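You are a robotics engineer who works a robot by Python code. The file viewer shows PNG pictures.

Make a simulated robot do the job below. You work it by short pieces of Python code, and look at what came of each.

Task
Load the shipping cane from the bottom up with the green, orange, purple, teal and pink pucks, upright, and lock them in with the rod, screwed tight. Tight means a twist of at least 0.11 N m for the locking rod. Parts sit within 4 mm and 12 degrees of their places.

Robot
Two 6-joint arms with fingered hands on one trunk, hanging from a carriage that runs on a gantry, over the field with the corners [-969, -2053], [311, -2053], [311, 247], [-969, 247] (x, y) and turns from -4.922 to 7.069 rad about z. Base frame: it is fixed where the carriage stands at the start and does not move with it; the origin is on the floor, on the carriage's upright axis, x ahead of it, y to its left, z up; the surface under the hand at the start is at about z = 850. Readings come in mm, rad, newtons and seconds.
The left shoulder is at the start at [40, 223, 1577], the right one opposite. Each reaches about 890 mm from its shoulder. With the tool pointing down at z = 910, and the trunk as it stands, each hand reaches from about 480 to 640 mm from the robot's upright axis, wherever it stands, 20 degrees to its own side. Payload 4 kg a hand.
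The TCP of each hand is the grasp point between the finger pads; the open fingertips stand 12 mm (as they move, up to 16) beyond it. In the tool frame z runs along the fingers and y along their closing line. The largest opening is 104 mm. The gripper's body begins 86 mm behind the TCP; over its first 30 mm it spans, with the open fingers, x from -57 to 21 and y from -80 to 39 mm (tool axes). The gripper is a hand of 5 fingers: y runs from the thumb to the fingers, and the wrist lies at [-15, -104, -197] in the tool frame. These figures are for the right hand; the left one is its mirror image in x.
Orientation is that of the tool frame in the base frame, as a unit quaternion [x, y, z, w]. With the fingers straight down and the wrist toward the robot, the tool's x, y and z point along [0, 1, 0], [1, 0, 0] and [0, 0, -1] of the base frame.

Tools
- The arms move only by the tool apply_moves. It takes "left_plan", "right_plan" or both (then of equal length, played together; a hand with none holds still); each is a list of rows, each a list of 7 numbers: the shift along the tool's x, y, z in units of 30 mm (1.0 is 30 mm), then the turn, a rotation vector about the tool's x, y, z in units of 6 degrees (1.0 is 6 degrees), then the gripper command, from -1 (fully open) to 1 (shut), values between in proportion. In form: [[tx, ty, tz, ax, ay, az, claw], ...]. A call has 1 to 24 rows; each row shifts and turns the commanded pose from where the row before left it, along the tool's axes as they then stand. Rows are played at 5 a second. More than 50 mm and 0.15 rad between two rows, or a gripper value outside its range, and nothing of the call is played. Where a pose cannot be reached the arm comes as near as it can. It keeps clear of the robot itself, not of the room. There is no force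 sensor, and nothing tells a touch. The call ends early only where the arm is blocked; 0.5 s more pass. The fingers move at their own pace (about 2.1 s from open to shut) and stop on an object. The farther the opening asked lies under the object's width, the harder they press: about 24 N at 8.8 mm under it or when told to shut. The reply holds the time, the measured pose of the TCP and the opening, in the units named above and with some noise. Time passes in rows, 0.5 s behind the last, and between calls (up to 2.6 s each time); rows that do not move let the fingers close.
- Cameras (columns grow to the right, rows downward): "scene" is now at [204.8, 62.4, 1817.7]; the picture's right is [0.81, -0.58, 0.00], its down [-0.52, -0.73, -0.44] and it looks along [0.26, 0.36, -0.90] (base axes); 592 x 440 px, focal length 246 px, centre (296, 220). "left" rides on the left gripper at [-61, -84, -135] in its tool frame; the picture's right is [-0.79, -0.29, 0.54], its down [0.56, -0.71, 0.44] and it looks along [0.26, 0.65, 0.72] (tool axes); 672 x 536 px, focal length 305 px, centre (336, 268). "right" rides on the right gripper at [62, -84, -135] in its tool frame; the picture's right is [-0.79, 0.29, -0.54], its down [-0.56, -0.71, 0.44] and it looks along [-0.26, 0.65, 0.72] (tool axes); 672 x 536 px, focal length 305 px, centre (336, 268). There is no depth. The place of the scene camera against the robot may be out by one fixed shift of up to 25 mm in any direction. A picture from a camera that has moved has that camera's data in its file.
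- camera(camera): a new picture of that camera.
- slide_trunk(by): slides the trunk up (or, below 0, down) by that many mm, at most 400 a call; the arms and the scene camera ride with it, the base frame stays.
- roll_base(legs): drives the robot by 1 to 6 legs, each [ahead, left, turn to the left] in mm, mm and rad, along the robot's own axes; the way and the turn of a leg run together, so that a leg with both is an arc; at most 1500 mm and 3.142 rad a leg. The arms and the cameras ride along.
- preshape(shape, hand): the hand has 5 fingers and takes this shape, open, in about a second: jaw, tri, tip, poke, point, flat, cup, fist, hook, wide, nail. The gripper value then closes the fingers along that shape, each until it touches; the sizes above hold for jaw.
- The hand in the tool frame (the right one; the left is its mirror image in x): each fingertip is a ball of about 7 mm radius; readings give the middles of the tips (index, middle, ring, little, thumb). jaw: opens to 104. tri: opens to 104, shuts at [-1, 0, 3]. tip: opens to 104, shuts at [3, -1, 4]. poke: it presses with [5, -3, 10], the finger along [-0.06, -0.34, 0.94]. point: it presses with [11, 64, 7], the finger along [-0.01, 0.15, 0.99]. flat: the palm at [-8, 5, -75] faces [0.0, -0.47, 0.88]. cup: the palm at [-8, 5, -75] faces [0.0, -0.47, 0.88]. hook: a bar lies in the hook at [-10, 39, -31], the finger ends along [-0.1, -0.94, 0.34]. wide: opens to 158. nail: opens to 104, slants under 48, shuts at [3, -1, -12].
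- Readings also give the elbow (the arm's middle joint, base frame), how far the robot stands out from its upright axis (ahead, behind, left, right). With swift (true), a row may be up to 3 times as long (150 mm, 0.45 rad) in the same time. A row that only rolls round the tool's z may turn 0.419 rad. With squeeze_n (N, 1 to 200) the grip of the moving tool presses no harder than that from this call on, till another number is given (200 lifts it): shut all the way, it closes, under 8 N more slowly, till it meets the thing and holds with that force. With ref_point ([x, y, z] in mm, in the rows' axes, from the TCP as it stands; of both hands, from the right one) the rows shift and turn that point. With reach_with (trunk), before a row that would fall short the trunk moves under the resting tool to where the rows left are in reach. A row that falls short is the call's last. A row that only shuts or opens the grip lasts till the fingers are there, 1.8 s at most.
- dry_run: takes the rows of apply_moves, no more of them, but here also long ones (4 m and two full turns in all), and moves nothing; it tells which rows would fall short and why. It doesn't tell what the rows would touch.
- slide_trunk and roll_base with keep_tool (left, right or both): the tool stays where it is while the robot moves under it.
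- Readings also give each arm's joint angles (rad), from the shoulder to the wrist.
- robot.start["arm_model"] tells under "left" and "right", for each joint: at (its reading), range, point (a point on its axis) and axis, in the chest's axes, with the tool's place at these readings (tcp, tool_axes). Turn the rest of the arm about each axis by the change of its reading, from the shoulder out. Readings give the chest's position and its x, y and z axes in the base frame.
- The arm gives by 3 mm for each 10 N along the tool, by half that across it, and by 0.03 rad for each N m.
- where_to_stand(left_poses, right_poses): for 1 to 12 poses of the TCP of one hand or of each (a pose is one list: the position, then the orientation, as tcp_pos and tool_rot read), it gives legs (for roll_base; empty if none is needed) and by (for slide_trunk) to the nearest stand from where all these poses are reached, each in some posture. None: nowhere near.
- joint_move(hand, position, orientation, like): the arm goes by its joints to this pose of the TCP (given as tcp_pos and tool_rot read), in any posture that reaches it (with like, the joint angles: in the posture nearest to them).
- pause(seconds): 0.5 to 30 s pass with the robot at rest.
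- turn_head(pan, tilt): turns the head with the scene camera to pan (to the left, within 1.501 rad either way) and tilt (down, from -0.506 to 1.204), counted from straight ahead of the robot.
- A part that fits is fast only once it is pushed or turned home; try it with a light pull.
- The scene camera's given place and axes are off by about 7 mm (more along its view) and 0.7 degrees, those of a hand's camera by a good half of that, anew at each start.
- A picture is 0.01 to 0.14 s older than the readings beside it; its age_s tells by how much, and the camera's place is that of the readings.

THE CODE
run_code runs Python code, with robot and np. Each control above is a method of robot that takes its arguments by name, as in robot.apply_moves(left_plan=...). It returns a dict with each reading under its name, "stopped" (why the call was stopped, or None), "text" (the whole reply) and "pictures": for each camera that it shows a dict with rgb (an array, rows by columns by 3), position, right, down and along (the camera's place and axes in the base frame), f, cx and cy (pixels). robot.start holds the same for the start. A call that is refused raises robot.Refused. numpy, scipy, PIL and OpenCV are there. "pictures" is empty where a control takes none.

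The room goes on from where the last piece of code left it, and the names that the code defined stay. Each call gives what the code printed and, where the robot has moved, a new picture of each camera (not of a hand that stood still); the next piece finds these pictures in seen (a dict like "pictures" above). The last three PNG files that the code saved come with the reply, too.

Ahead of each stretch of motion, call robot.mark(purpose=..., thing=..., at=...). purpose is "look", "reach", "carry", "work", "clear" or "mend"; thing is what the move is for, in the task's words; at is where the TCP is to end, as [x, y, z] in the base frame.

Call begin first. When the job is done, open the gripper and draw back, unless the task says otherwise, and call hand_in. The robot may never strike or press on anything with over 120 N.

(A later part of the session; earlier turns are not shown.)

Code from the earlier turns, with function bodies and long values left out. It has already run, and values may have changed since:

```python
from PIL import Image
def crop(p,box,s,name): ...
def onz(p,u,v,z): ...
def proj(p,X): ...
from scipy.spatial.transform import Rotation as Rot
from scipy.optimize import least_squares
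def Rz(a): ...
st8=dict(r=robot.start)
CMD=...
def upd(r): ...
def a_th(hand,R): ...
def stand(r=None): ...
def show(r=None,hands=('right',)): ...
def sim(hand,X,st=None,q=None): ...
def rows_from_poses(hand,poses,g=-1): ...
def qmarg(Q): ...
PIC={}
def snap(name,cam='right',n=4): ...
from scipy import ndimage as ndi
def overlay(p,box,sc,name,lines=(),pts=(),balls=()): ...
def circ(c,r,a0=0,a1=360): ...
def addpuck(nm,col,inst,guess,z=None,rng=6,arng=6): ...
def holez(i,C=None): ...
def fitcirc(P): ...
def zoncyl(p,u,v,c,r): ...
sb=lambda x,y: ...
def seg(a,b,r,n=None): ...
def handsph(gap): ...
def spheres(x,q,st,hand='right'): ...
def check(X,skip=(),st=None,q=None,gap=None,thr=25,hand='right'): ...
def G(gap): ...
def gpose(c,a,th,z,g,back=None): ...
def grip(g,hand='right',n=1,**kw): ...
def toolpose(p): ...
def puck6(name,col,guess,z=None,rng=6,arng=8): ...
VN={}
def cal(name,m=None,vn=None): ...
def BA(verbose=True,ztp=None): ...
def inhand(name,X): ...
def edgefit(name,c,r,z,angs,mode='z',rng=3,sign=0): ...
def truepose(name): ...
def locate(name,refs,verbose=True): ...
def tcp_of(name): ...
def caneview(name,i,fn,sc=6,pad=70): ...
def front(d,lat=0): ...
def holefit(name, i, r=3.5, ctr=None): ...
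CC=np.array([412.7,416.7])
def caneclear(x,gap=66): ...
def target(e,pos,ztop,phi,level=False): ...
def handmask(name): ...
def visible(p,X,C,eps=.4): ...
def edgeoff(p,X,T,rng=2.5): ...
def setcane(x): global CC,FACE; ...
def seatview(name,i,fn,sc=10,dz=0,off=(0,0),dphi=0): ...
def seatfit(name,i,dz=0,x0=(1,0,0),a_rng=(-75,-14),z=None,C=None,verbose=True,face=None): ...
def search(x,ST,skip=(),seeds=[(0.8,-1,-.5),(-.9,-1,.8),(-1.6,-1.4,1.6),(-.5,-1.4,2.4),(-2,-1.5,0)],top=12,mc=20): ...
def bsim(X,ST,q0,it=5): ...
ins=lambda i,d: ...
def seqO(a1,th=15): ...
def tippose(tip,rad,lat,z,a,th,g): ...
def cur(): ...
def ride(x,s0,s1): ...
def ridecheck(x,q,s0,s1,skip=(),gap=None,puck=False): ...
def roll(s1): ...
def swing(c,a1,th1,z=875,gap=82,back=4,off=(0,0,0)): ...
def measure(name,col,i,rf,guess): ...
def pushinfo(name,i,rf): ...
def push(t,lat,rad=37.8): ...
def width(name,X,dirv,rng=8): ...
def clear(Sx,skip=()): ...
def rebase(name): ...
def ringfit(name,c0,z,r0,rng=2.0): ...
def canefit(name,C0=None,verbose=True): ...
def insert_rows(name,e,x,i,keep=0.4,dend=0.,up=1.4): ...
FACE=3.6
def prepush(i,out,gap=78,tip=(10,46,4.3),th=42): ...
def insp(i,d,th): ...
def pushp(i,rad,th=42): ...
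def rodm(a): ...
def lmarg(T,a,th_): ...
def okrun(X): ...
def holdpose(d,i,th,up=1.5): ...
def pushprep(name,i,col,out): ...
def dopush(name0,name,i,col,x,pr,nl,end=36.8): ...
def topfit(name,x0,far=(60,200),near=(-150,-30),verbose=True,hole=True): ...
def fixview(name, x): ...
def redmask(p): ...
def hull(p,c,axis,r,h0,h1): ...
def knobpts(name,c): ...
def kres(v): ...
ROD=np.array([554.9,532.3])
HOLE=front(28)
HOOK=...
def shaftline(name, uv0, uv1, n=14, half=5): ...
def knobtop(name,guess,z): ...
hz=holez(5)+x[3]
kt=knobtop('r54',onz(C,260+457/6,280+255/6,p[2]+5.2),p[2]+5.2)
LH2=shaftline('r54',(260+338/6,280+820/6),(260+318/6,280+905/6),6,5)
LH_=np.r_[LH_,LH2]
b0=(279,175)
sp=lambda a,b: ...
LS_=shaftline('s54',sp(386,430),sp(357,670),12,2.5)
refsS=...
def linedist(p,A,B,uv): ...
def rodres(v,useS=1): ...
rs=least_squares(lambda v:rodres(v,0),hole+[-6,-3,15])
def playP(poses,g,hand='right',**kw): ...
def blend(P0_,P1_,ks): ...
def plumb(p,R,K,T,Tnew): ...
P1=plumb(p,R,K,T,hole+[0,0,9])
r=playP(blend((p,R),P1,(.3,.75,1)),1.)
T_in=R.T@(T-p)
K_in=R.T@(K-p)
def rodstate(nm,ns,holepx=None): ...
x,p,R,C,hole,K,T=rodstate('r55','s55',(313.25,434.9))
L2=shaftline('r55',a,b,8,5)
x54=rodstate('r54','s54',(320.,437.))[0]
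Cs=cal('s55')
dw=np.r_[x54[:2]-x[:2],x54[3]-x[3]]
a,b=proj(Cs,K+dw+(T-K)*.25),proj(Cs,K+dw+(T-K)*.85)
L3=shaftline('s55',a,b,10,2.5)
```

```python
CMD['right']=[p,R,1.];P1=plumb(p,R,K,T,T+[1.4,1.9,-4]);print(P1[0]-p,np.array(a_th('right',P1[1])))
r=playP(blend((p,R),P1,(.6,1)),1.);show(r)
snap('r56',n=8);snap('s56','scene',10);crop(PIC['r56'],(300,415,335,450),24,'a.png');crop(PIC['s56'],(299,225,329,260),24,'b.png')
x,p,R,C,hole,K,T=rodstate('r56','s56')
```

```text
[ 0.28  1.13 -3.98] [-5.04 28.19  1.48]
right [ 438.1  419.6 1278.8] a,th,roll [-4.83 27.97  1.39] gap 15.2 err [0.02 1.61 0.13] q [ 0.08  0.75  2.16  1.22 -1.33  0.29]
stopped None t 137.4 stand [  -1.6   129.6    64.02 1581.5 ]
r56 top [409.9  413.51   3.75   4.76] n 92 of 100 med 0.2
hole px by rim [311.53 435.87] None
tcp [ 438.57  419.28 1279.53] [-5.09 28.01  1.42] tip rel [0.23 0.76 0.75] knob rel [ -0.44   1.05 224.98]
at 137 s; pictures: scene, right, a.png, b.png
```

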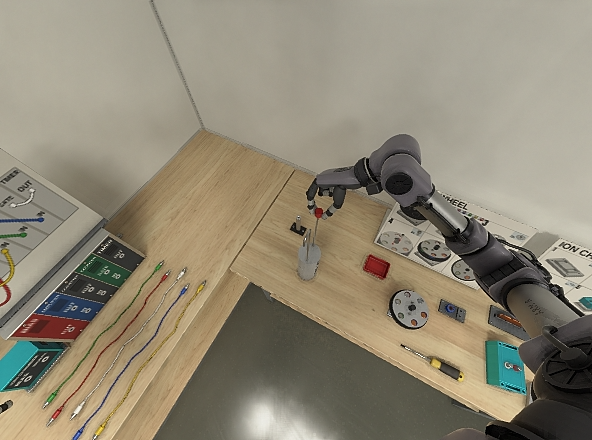

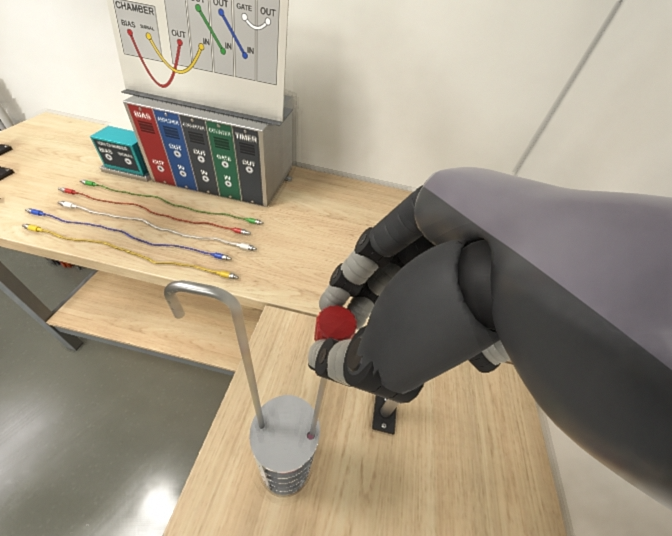

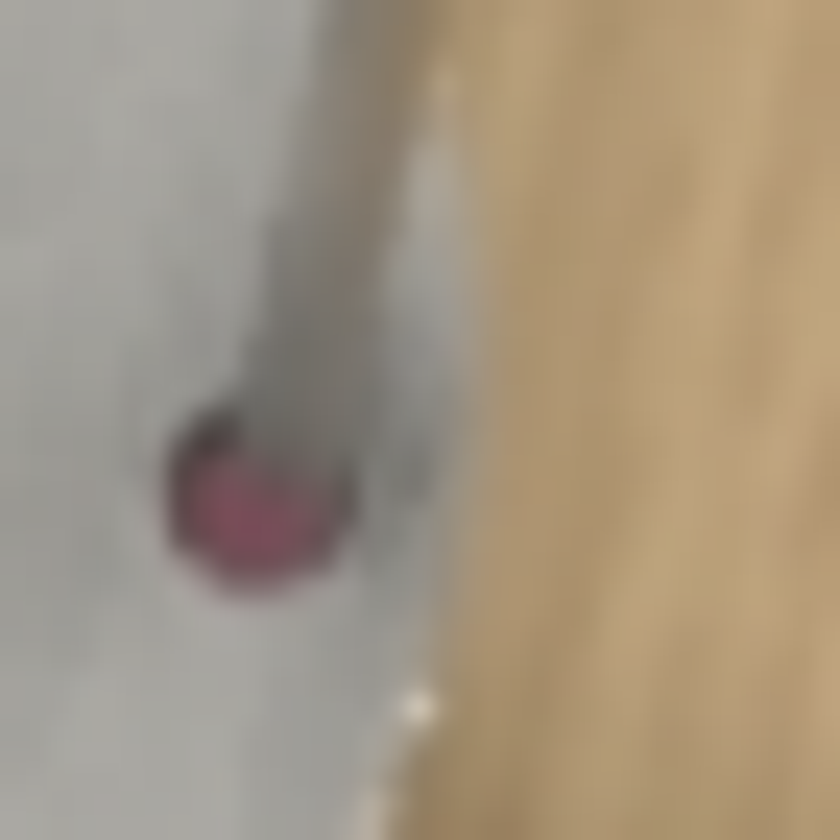

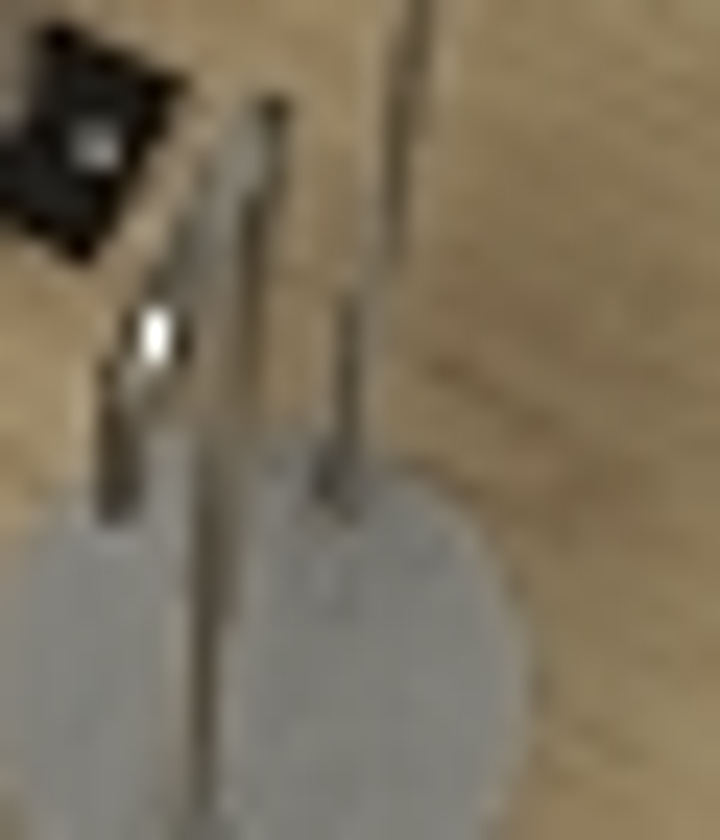

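```python
p0,R0,_=CMD['right']
r=playP([(p0+[-1.2,0,dz],R0) for dz in (-1.5,-5,-9,-14,-18)],1.);show(r);print(r['right_fingertips'])
snap('r57',n=8);crop(PIC['r57'],(280,290,370,460),8,'a.png')
x,p,R,C,hole,K,T=rodstate('r57','s57')
print('knob in hand',knobtop('r57',K,K[2])[:2]-K[:2]);a,b=proj(C,K+(T-K)*.42),proj(C,K+(T-K)*.8);print(linedist(C,K,T,shaftline('r57',a,b,8,5)))
```

```text
right [ 436.4  419.7 1260.8] a,th,roll [-4.84 28.11  1.39] gap 15.1 err [-0.48  1.71  0.13] q [ 0.07  0.7   2.14  1.19 -1.33  0.24]
stopped None t 138.9 stand [  -1.6   129.6    64.02 1581.5 ]
[[6.9, 11.3, 3.8], [-9.5, 11.7, 3.3], [-27.0, -3.9, -65.6], [-42.3, -7.6, -70.5], [0.3, -18.0, 3.2]]
r57 top [408.2  413.01   3.75   4.37] n 91 of 100 med 0.21
hole px by rim [313.49 432.29] None
tcp [ 436.02  419.6  1260.24] [-5.07 28.09  1.42] tip rel [ -0.93   1.6  -18.15] knob rel [ -1.28   1.86 206.09]
knob in hand [0.57 0.29]
[-0.26 -0.18  0.03  0.05  0.13  0.1   0.01  0.06]
at 139 s; pictures: scene, right, a.png
```

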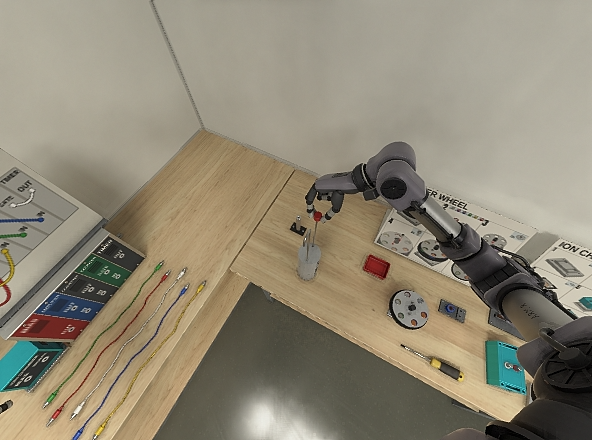

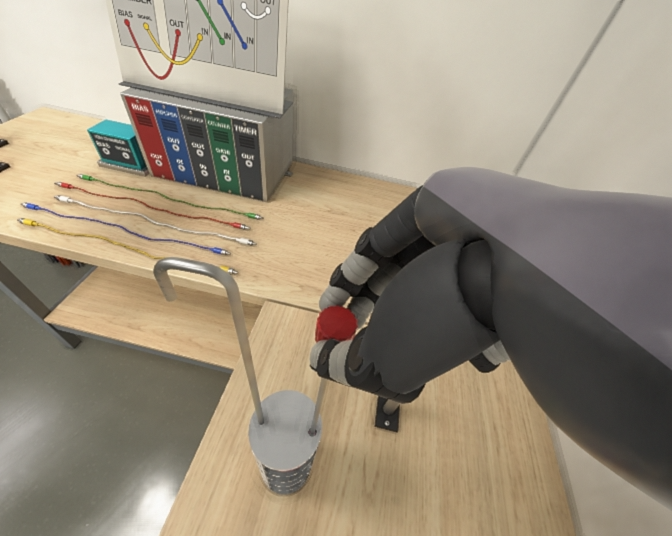

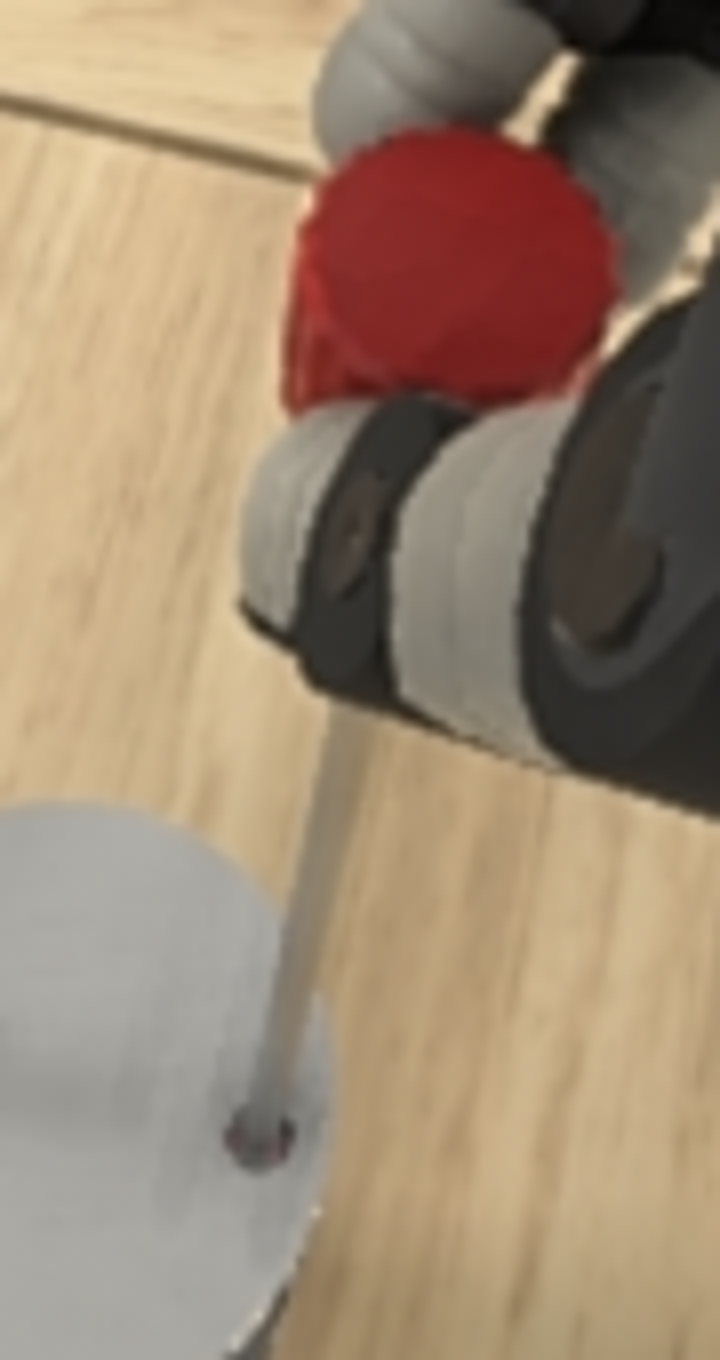

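```python
p0,R0,_=CMD['right']
r=playP([(p0+[0,-.7,dz],R0) for dz in (-7,-18,-30,-44,-58,-72,-86,-98,-105)],1.);show(r);print(r['right_fingertips'])
snap('r58',n=6);crop(PIC['r58'],(230,290,380,470),7,'a.png')
x,p,R,C,hole,K,T=rodstate('r58','s58')
print('knob in hand',knobtop('r58',K,K[2])[:2]-K[:2])
```

```text
right [ 436.2  419.8 1155.1] a,th,roll [-4.95 28.11  1.36] gap 15.2 err [-0.68  2.51 -0.57] q [-0.    0.52  1.93  1.08 -1.26 -0.02]
stopped None t 140.9 stand [  -1.7   129.6    64.02 1581.5 ]
[[6.9, 11.3, 3.8], [-9.5, 11.7, 3.3], [-27.0, -3.9, -65.6], [-42.3, -7.6, -70.5], [0.3, -18.0, 3.2]]
r58 top [408.11 414.28   3.75   0.12] n 60 of 100 med 0.11
hole px by rim [321.72 394.85] None
tcp [ 436.29  418.89 1155.28] [-5.01 28.11  1.38] tip rel [  -0.66   -0.54 -118.86] knob rel [ -0.93  -0.11 105.37]
knob in hand [0.49 0.31]
at 141 s; pictures: scene, right, a.png
```

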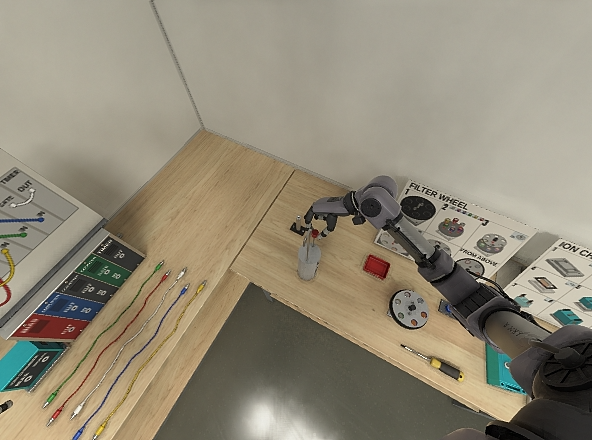

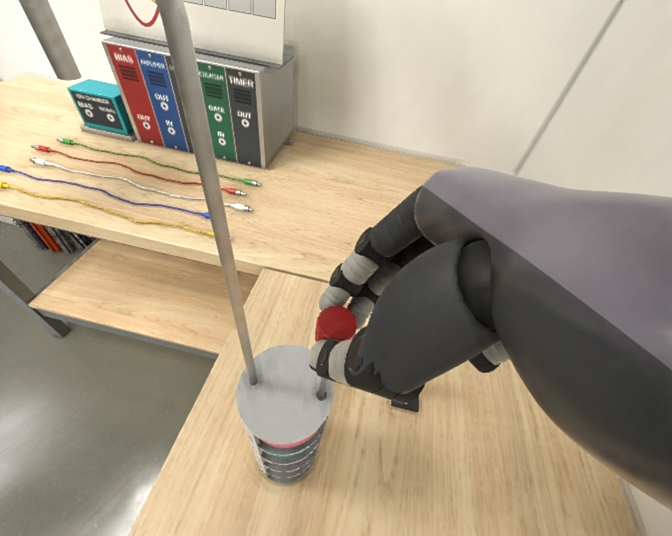

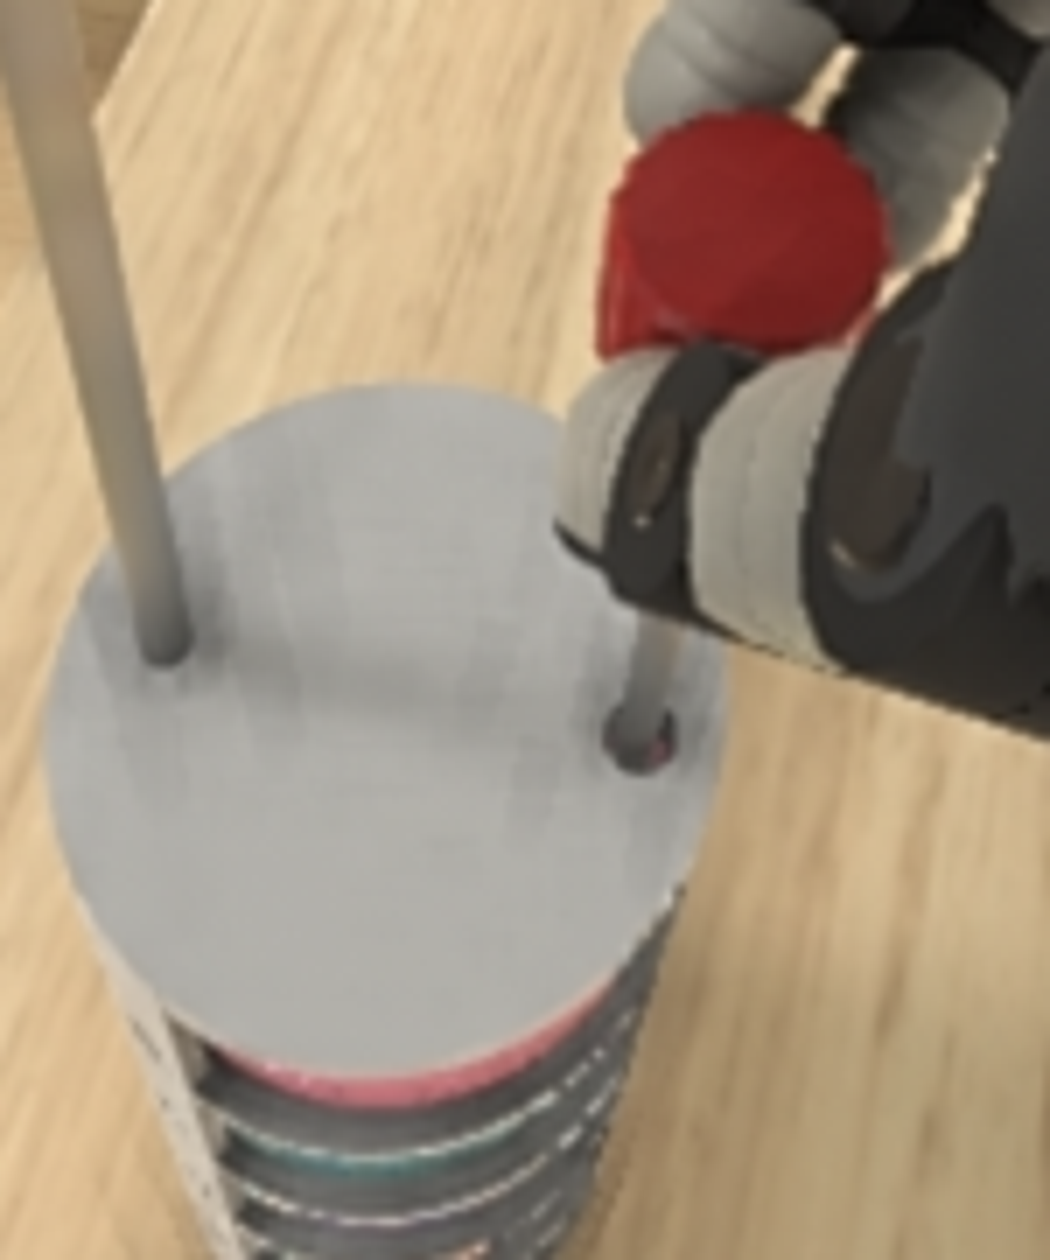

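```python
p0,R0,_=CMD['right']
r=playP([(p0+[0,0,dz],R0) for dz in (-8,-21,-35,-49,-61,-69,-73,-75)],1.);show(r);print(r['right_fingertips'])
def knobinfo(nm):
    snap(nm,n=6);x=topfit(nm,[*CC,FACE,0],far=(95,250),near=(-160,-110),hole=False);p,R=tcp_of(nm);K=p+R@K_in;hole=np.array([*(x[:2]+(Rz(FACE)@[28,0,0])[:2]),holez(5)+x[3]])
    print('tcp',p,np.array(a_th('right',R)),'knob rel',K-hole,'knob px shift mm',knobtop(nm,K,K[2])-[*K[:2],0]);return x,p,R
x,p,R=knobinfo('r59');crop(PIC['r59'],(200,260,400,440),6,'a.png')
```

```text
right [ 437.3  419.  1081.7] a,th,roll [-4.95 28.    1.37] gap 15.7 err [0.42 1.71 1.03] q [ 0.    0.42  1.72  1.05 -1.19 -0.23]
stopped None t 142.8 stand [  -1.6   129.6    64.02 1581.5 ]
[[6.9, 11.3, 3.8], [-9.5, 11.7, 3.3], [-27.0, -3.9, -65.6], [-42.3, -7.6, -70.5], [0.9, -18.2, 2.8]]
r59 top [408.63 415.25   3.75   0.87] n 57 of 65 med 0.11
tcp [ 437.84  420.21 1080.89] [-5.   28.14  1.58] knob rel [ 0.11  0.24 30.23] knob px shift mm [ 0.28  0.34 10.62]
at 143 s; pictures: scene, right, a.png
```

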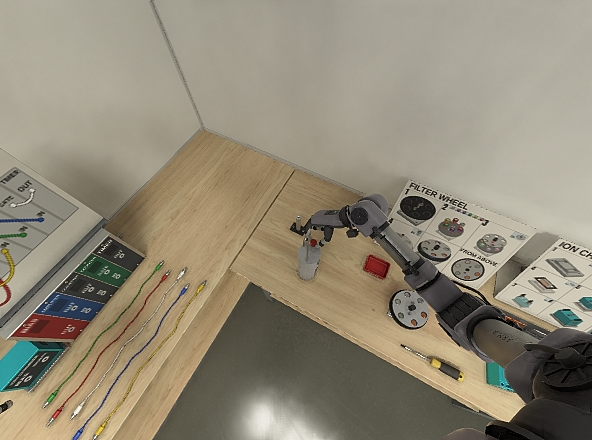

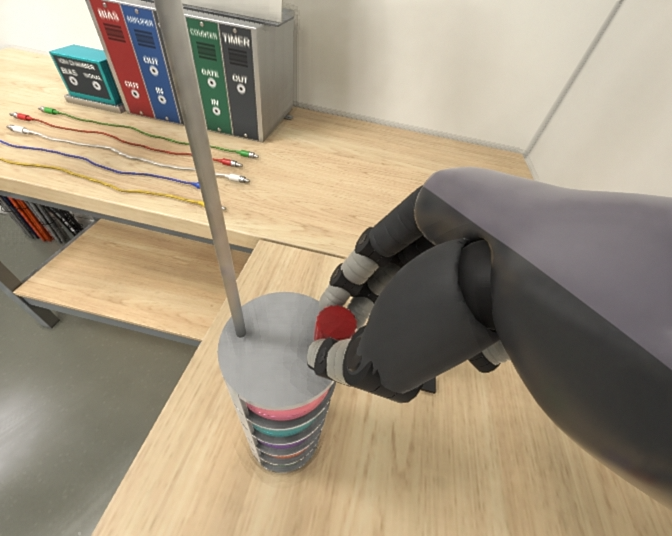

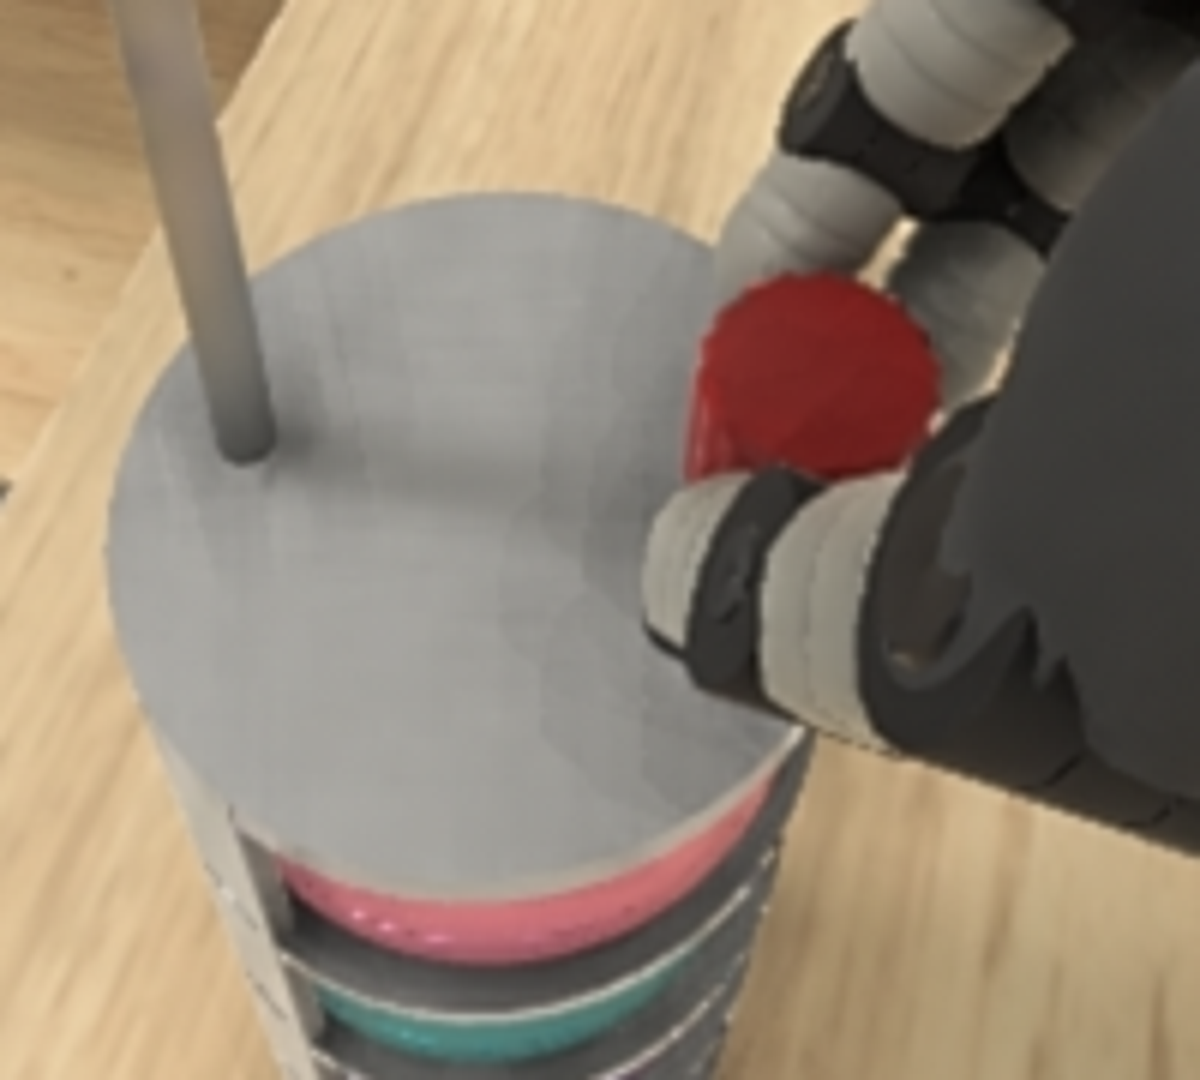

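```python
p0,R0,_=CMD['right']
r=playP([(p0+[0,0,dz],R0) for dz in (-1.7,-3)],1.);show(r);print(r['right_fingertips'])
x,p,R=knobinfo('r60')
```

```text
right [ 438.2  419.  1079.3] a,th,roll [-4.95 28.    1.37] gap 15.7 err [1.32 1.71 1.63] q [ 0.01  0.41  1.71  1.04 -1.18 -0.23]
stopped None t 143.4 stand [  -1.7   129.7    64.02 1581.5 ]
[[6.9, 11.3, 3.8], [-9.5, 11.7, 3.3], [-27.0, -3.9, -65.6], [-42.3, -7.6, -70.5], [0.9, -18.2, 2.8]]
r60 top [408.74 414.54   3.75   0.53] n 57 of 65 med 0.11
tcp [ 437.82  420.01 1079.53] [-4.93 28.01  1.36] knob rel [-0.02  0.78 29.22] knob px shift mm [ 0.32  0.32 10.66]
at 143 s; pictures: scene
```

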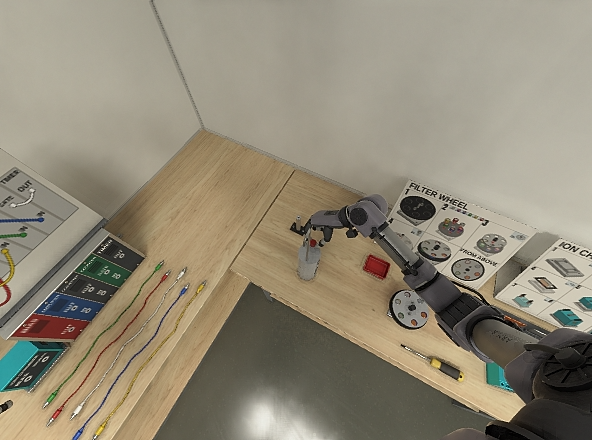

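```python
for th_ in (28,36):
    for a_end in (-90,60):
        X=np.array([[*HOLE+[1,2],1077,a,th_,0] for a in np.linspace(-5,a_end,18)]);Q,e_=sim('right',X);print(th_,a_end,[(int(a),round(m,2)) for a,m,ee in zip(X[:,3],qmarg(Q),e_) if m<.15 or ee>.003]);check(X,gap=40,skip=['rod'])
def turnposes(p0,R0,axis,da,dz=0,wmax=8.2):
    n=int(np.ceil(abs(da)/wmax+.9));v=np.ones(n);v[0]=.55;v[-1]=.55;ks=np.cumsum(v)/v.sum();ax=np.array([*axis[:2],0])
    return [(ax+Rz(da*k)@(p0-ax)+[0,0,dz*k],Rz(da*k)@R0) for k in ks]
p0,R0,_=CMD['right'];ax=p0+R0@K_in+[.3,.3,0]
PS=turnposes(p0,R0,ax,-70,-1.)
print(robot.dry_run(right_plan=rows_from_poses('right',PS,1))['text'][:150])
```

```text
28 -90 [(-65, np.float64(0.13)), (-70, np.float64(0.08)), (-75, np.float64(0.04)), (-80, np.float64(0.0)), (-85, np.float64(-0.03)), (-90, np.float64(-0.06))]
18 rows ikerr 0.0 margin -0.06 at 17 dq 0.11 {'h:cane': (11, 0), 'h:hook': (1, 17)} qend [-0.19 -0.19  1.78 -0.65 -0.91  1.4 ]
28 60 [(48, np.float64(0.12)), (52, np.float64(0.09)), (56, np.float64(0.06)), (60, np.float64(0.03))]
18 rows ikerr 0.0 margin 0.03 at 17 dq 0.07 {'h:cane': (6, 8), 'h:hook': (18, 17)} qend [ 0.58  0.2   0.98  0.86 -1.98 -1.3 ]
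36 -90 [(-70, np.float64(0.14)), (-75, np.float64(0.09)), (-80, np.float64(0.05)), (-85, np.float64(0.01)), (-90, np.float64(-0.03))]
18 rows ikerr 0.0 margin -0.03 at 17 dq 0.13 {'h:cane': (9, 0), 'h:hook': (7, 17)} qend [-0.25 -0.16  1.77 -0.63 -0.76  1.52]
36 60 [(40, np.float64(0.15)), (44, np.float64(0.11)), (48, np.float64(0.09)), (52, np.float64(0.06)), (56, np.float64(0.05)), (60, np.float64(0.05))]
18 rows ikerr 0.0 margin 0.05 at 17 dq 0.1 {'h:cane': (5, 8), 'h:hook': (19, 17)} qend [ 0.76  0.18  0.6   0.78 -1.96 -1.37]
every row is in reach
right fingertips at the last pose, as now bent (base frame): [[449.0, 428.0, 1077.0], [454.0, 413.0, 1070.0], [449.0, 362.0, 112
at 143 s; pictures: scene
```

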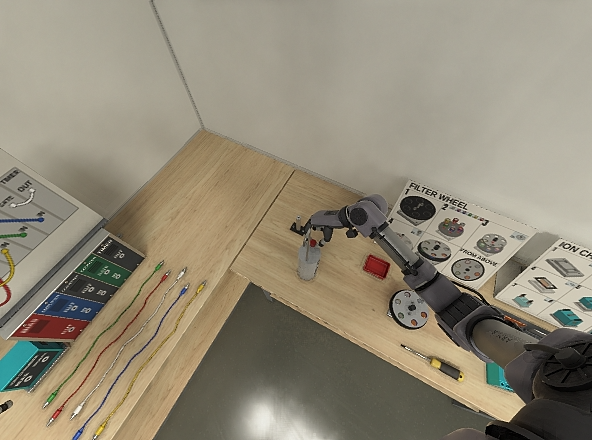

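```python
for th_ in (28,34):
    print(th_,[(a,round(clear(spheres(np.array([*(HOLE+(Rz(a)@[1,2.7,0])[:2]),1077,a,th_,0,40]),np.array(st8['r']['right_joint angles']),stand())[0])['hook'])) for a in (-60,-65,-70,-75,-80,45,55)])
PS=turnposes(p0,R0,ax,-63,-1.)
robot.mark(purpose='work',thing='locking rod',at=[float(v) for v in PS[-1][0]])
r=playP(PS,1.);show(r);print(r['right_fingertips']);snap('r61',n=6);crop(PIC['r61'],(150,200,450,500),4,'a.png')
```

```text
28 [(-60, 22), (-65, 20), (-70, 16), (-75, 12), (-80, 9), (45, 23), (55, 18)]
34 [(-60, 22), (-65, 21), (-70, 20), (-75, 17), (-80, 14), (45, 23), (55, 18)]
right [ 438.8  416.3 1078. ] a,th,roll [-68.12  28.22   1.65] gap 15.6 err [0.09 1.18 1.33] q [-0.24 -0.03  1.88 -0.2  -0.84  0.95]
stopped None t 145.6 stand [  -1.6   129.7    64.02 1581.5 ]
[[6.9, 11.3, 3.8], [-9.5, 11.7, 3.3], [-27.0, -3.9, -65.6], [-42.3, -7.6, -70.5], [-0.1, -18.9, 3.0]]
at 146 s; pictures: scene, right, a.png
```

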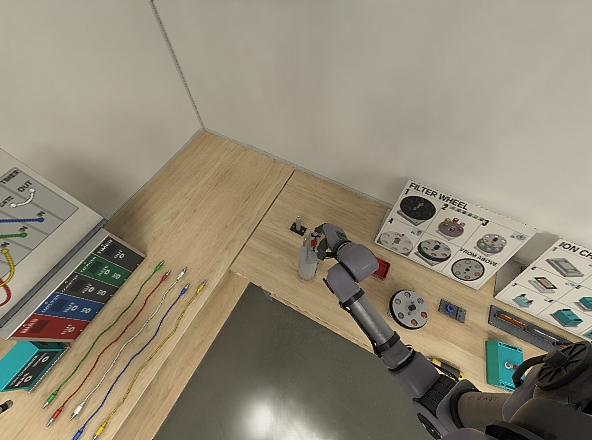

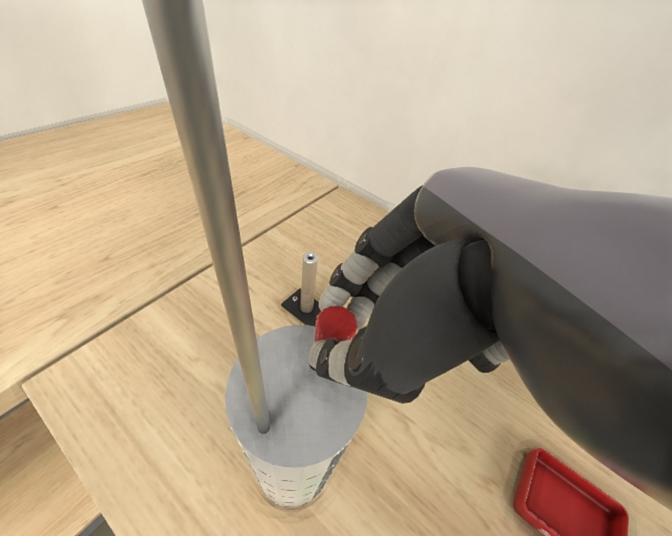

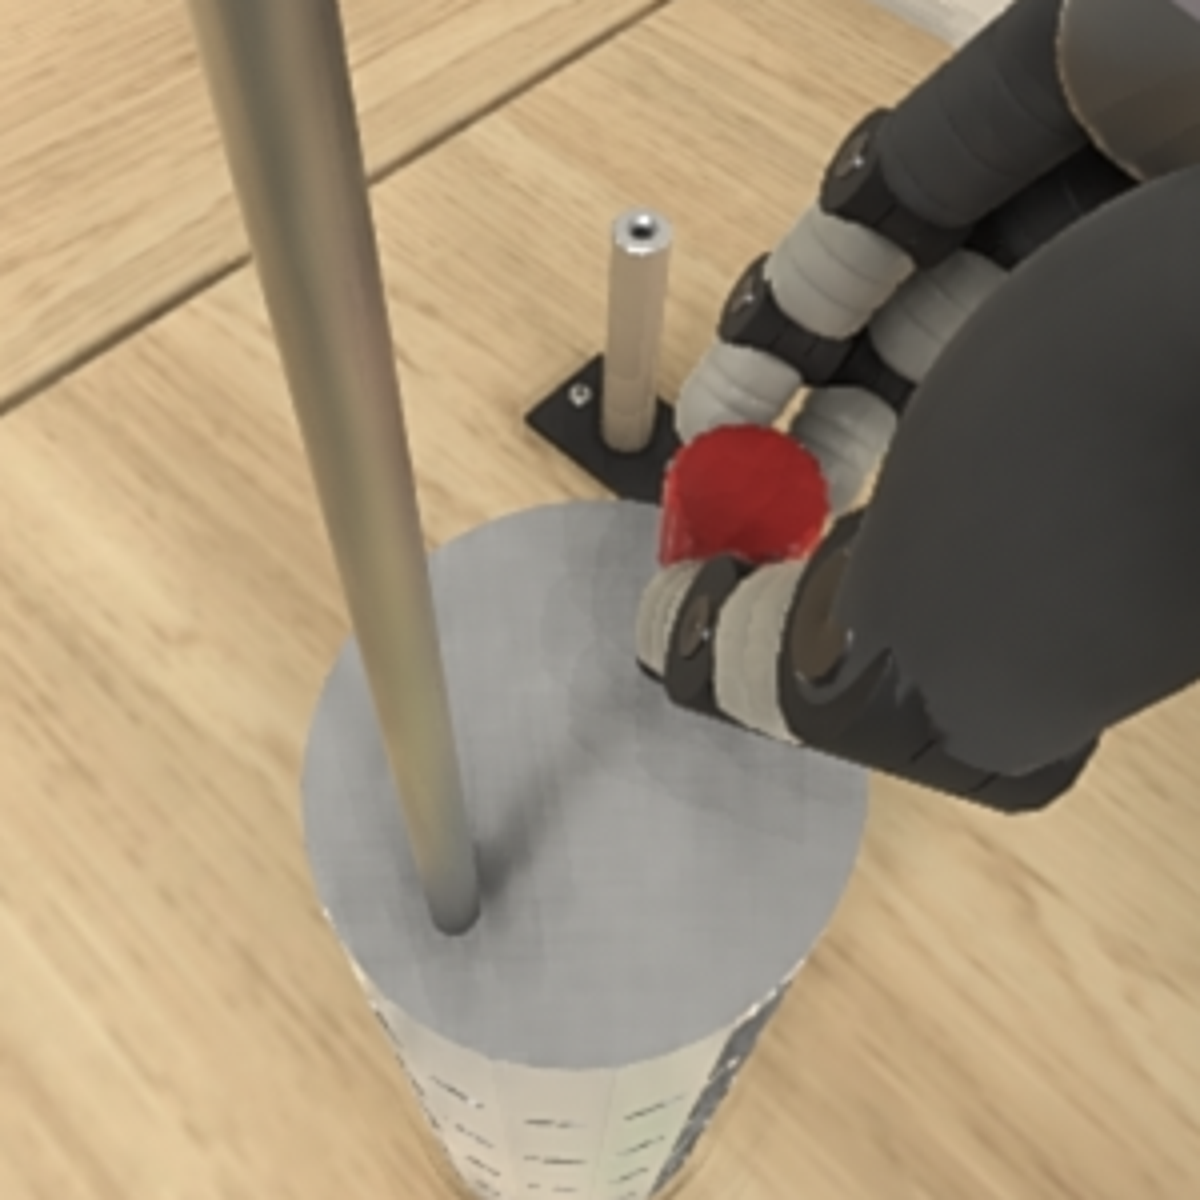

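```python
import inspect
p=snap('r62',n=6); Image.fromarray(p['rgb']).resize((1344,1072),Image.BICUBIC).save('a.png')
s=snap('s62','scene',n=6); Image.fromarray(s['rgb']).resize((1184,880),Image.BICUBIC).save('b.png')
print(p['position'],tcp_of('r62'))
```

```text
[ 360.   374.4 1224.3] (array([ 438.3 ,  416.02, 1078.49]), array([[-0.34,  0.93, -0.15],
       [ 0.81,  0.37,  0.45],
       [ 0.47,  0.03, -0.88]]))
at 146 s; pictures: a.png, b.png
```

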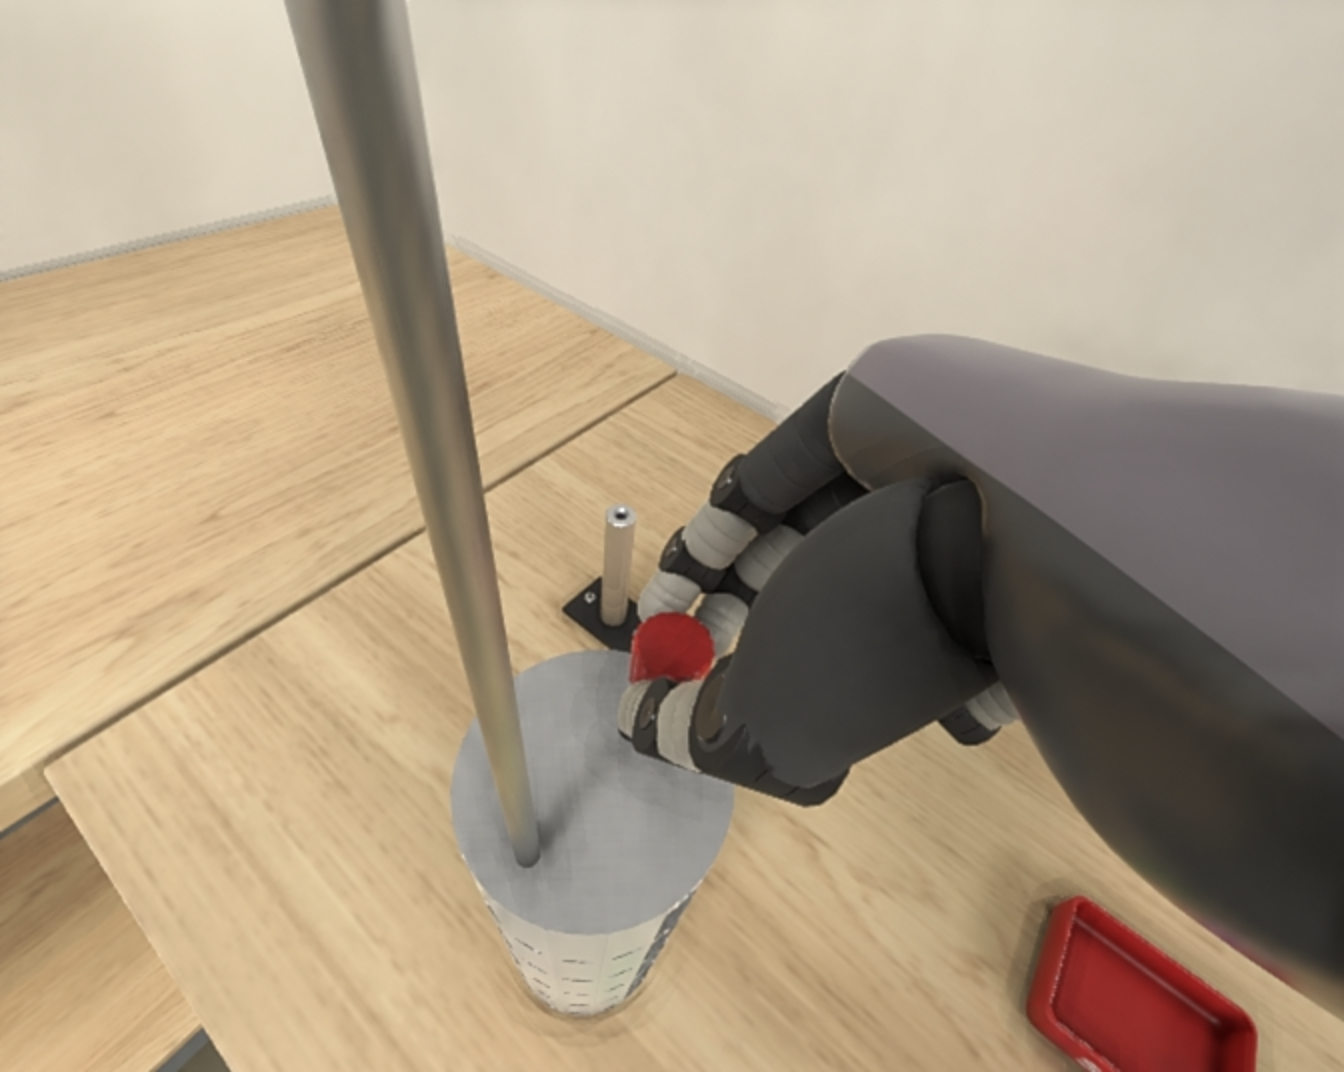

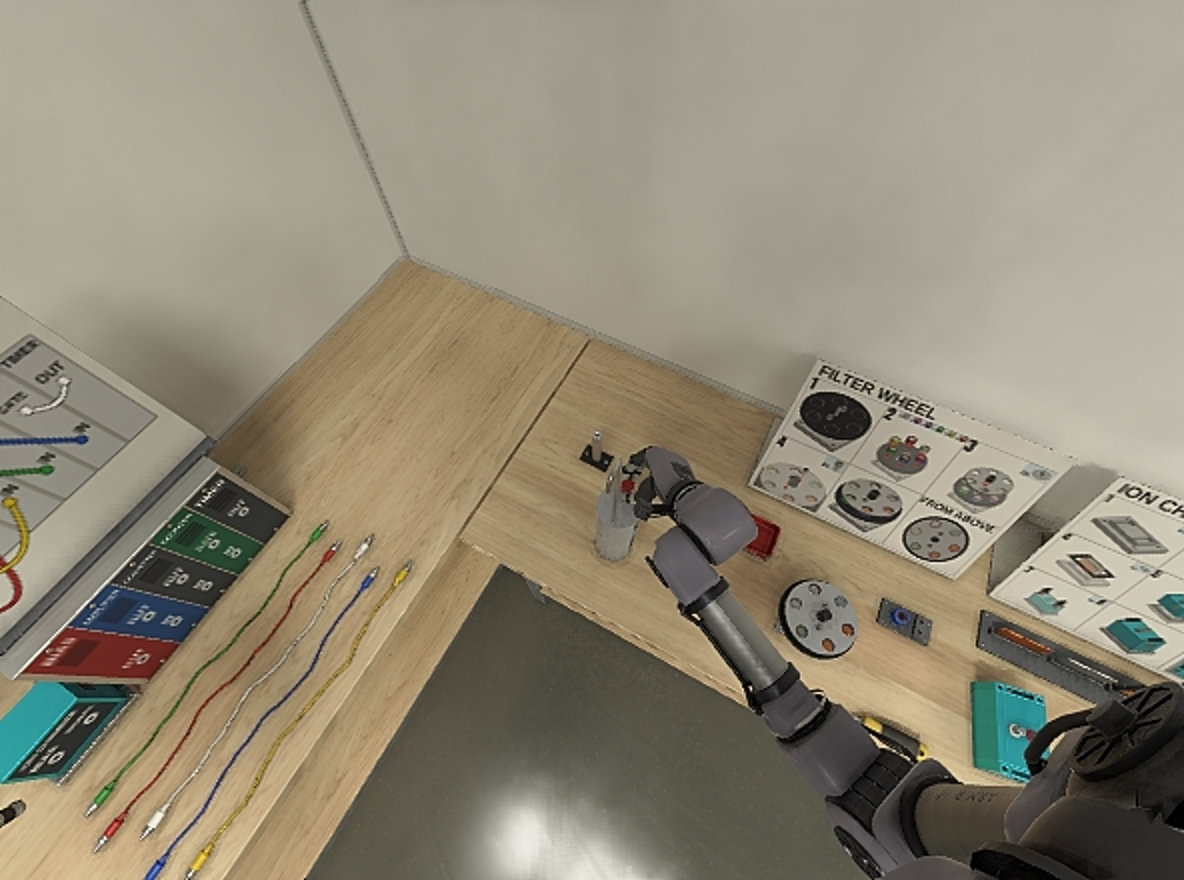

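```python
print(HOOK if np.size(HOOK)<40 else np.shape(HOOK))
x=topfit('r62',[*CC,FACE,0],far=(60,170),near=(-170,-70),hole=False)
p,R=tcp_of('r62');K=p+R@K_in;print(K,knobtop('r62',K,K[2]))
```

```text
(42, 4)
r62 top [406.84 414.94   3.75   0.65] n 54 of 78 med 0.11
[ 435.21  415.73 1083.57] [435.16 415.42  10.93]
at 146 s; pictures: none, as the robot has not moved
```

```python
print(HOOK[::6])
def hookfit(name,x0,zs=(1062,1130),h0=None,dz=0):
    # base of the hook shaft on the top plate: silhouette edges + foot arc
    p=cal(name);o=np.array(p['position']);h=np.array(x0[:2])+(Rz(x0[2])@[-26.25,0,0])[:2] if h0 is None else np.array(h0)
    y=np.r_[h,3.];z=np.arange(zs[0],zs[1],2.)
    def W(y):
        v=o[:2]-y[:2];D=np.linalg.norm(v);b=np.arctan2(v[1],v[0]);al=np.arccos(y[2]/D);P=[];T=[]
        for s_ in(-1,1):
            P.append(np.c_[np.tile(y[:2]+y[2]*np.array([np.cos(b+s_*al),np.sin(b+s_*al)]),(len(z),1)),z]);T.append(np.tile([0,0,1.],(len(z),1)))
        t=b+np.radians(np.arange(-50,51,10));P.append(np.c_[y[0]+y[2]*np.cos(t),y[1]+y[2]*np.sin(t),0*t+holez(5)+dz]);T.append(np.c_[-np.sin(t),np.cos(t),0*t])
        return np.concatenate(P),np.concatenate(T)
    for it in range(4):
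        X,T=W(y);q,n,sg=edgeoff(p,X,T,(3,2,1.5,1.2)[it]);w=np.clip(sg/8,0,1)*(sg>1.5)
        y=least_squares(lambda yy:np.r_[((proj(p,W(yy)[0])-q)*n).sum(1)*w/.3,(yy[2]-3)/.3],y,loss='cauchy').x
    d=np.array(x0[:2])-y[:2];return y,np.degrees(np.arctan2(d[1],d[0])),np.linalg.norm(d)
print(hookfit('r62',x,dz=x[3]))
for nm in ('r58','r59','r60'):
    if nm in PIC:
        xx=topfit(nm,[*CC,FACE,0],far=(95,250),near=(-160,-110),hole=False);print(nm,a_th('right',tcp_of(nm)[1]),tcp_of(nm)[0],hookfit(nm,xx,dz=xx[3]))
y=hookfit('r62',x,dz=x[3])[0]
overlay(cal('r62'),(210,280,400,520),5,'a.png',lines=[circ([x[0],x[1],holez(5)+x[3]],37.4) if False else np.array([[x[0]+37.4*np.cos(t),x[1]+37.4*np.sin(t),holez(5)+x[3]] for t in np.linspace(0,6.29,80)]),np.array([[y[0]+y[2]*np.cos(t),y[1]+y[2]*np.sin(t),holez(5)+x[3]] for t in np.linspace(0,6.29,30)]),np.array([[K[0]+10.6*np.cos(t),K[1]+10.6*np.sin(t),K[2]] for t in np.linspace(0,6.29,30)])])
```

```text
[[ 381.5   413.3  1053.      3.5 ]
 [ 381.5   413.3  1099.55    3.5 ]
 [ 381.5   413.3  1146.1     3.5 ]
 [ 381.5   413.3  1192.66    3.5 ]
 [ 381.5   413.3  1239.21    3.5 ]
 [ 381.5   413.2  1278.      3.5 ]
 [ 346.33  410.92 1285.81    3.5 ]]
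(array([380.91, 413.55,   2.88]), np.float64(3.0602265250967444), np.float64(25.95799347888161))
r58 top [408.02 414.43   3.75  -0.13] n 62 of 65 med 0.12
r58 (np.float64(-5.01454214303082), np.float64(28.108826217279923), np.float64(1.380556259311647)) [ 436.29  418.89 1155.28] (array([381.99, 413.16,   2.9 ]), np.float64(2.7848978432476916), np.float64(26.06279456658581))
r59 top [408.63 415.25   3.75   0.87] n 57 of 65 med 0.11
r59 (np.float64(-5.001271081168023), np.float64(28.136716241043555), np.float64(1.5812301913673577)) [ 437.84  420.21 1080.89] (array([382.55, 414.07,   2.91]), np.float64(2.5881756317832485), np.float64(26.110495862451334))
r60 top [408.74 414.54   3.75   0.53] n 57 of 65 med 0.11
r60 (np.float64(-4.934810806648884), np.float64(28.00626839400782), np.float64(1.3594012962184512)) [ 437.82  420.01 1079.53] (array([382.73, 413.34,   2.92]), np.float64(2.632564258092253), np.float64(26.038716313975254))
at 146 s; pictures: a.png
```

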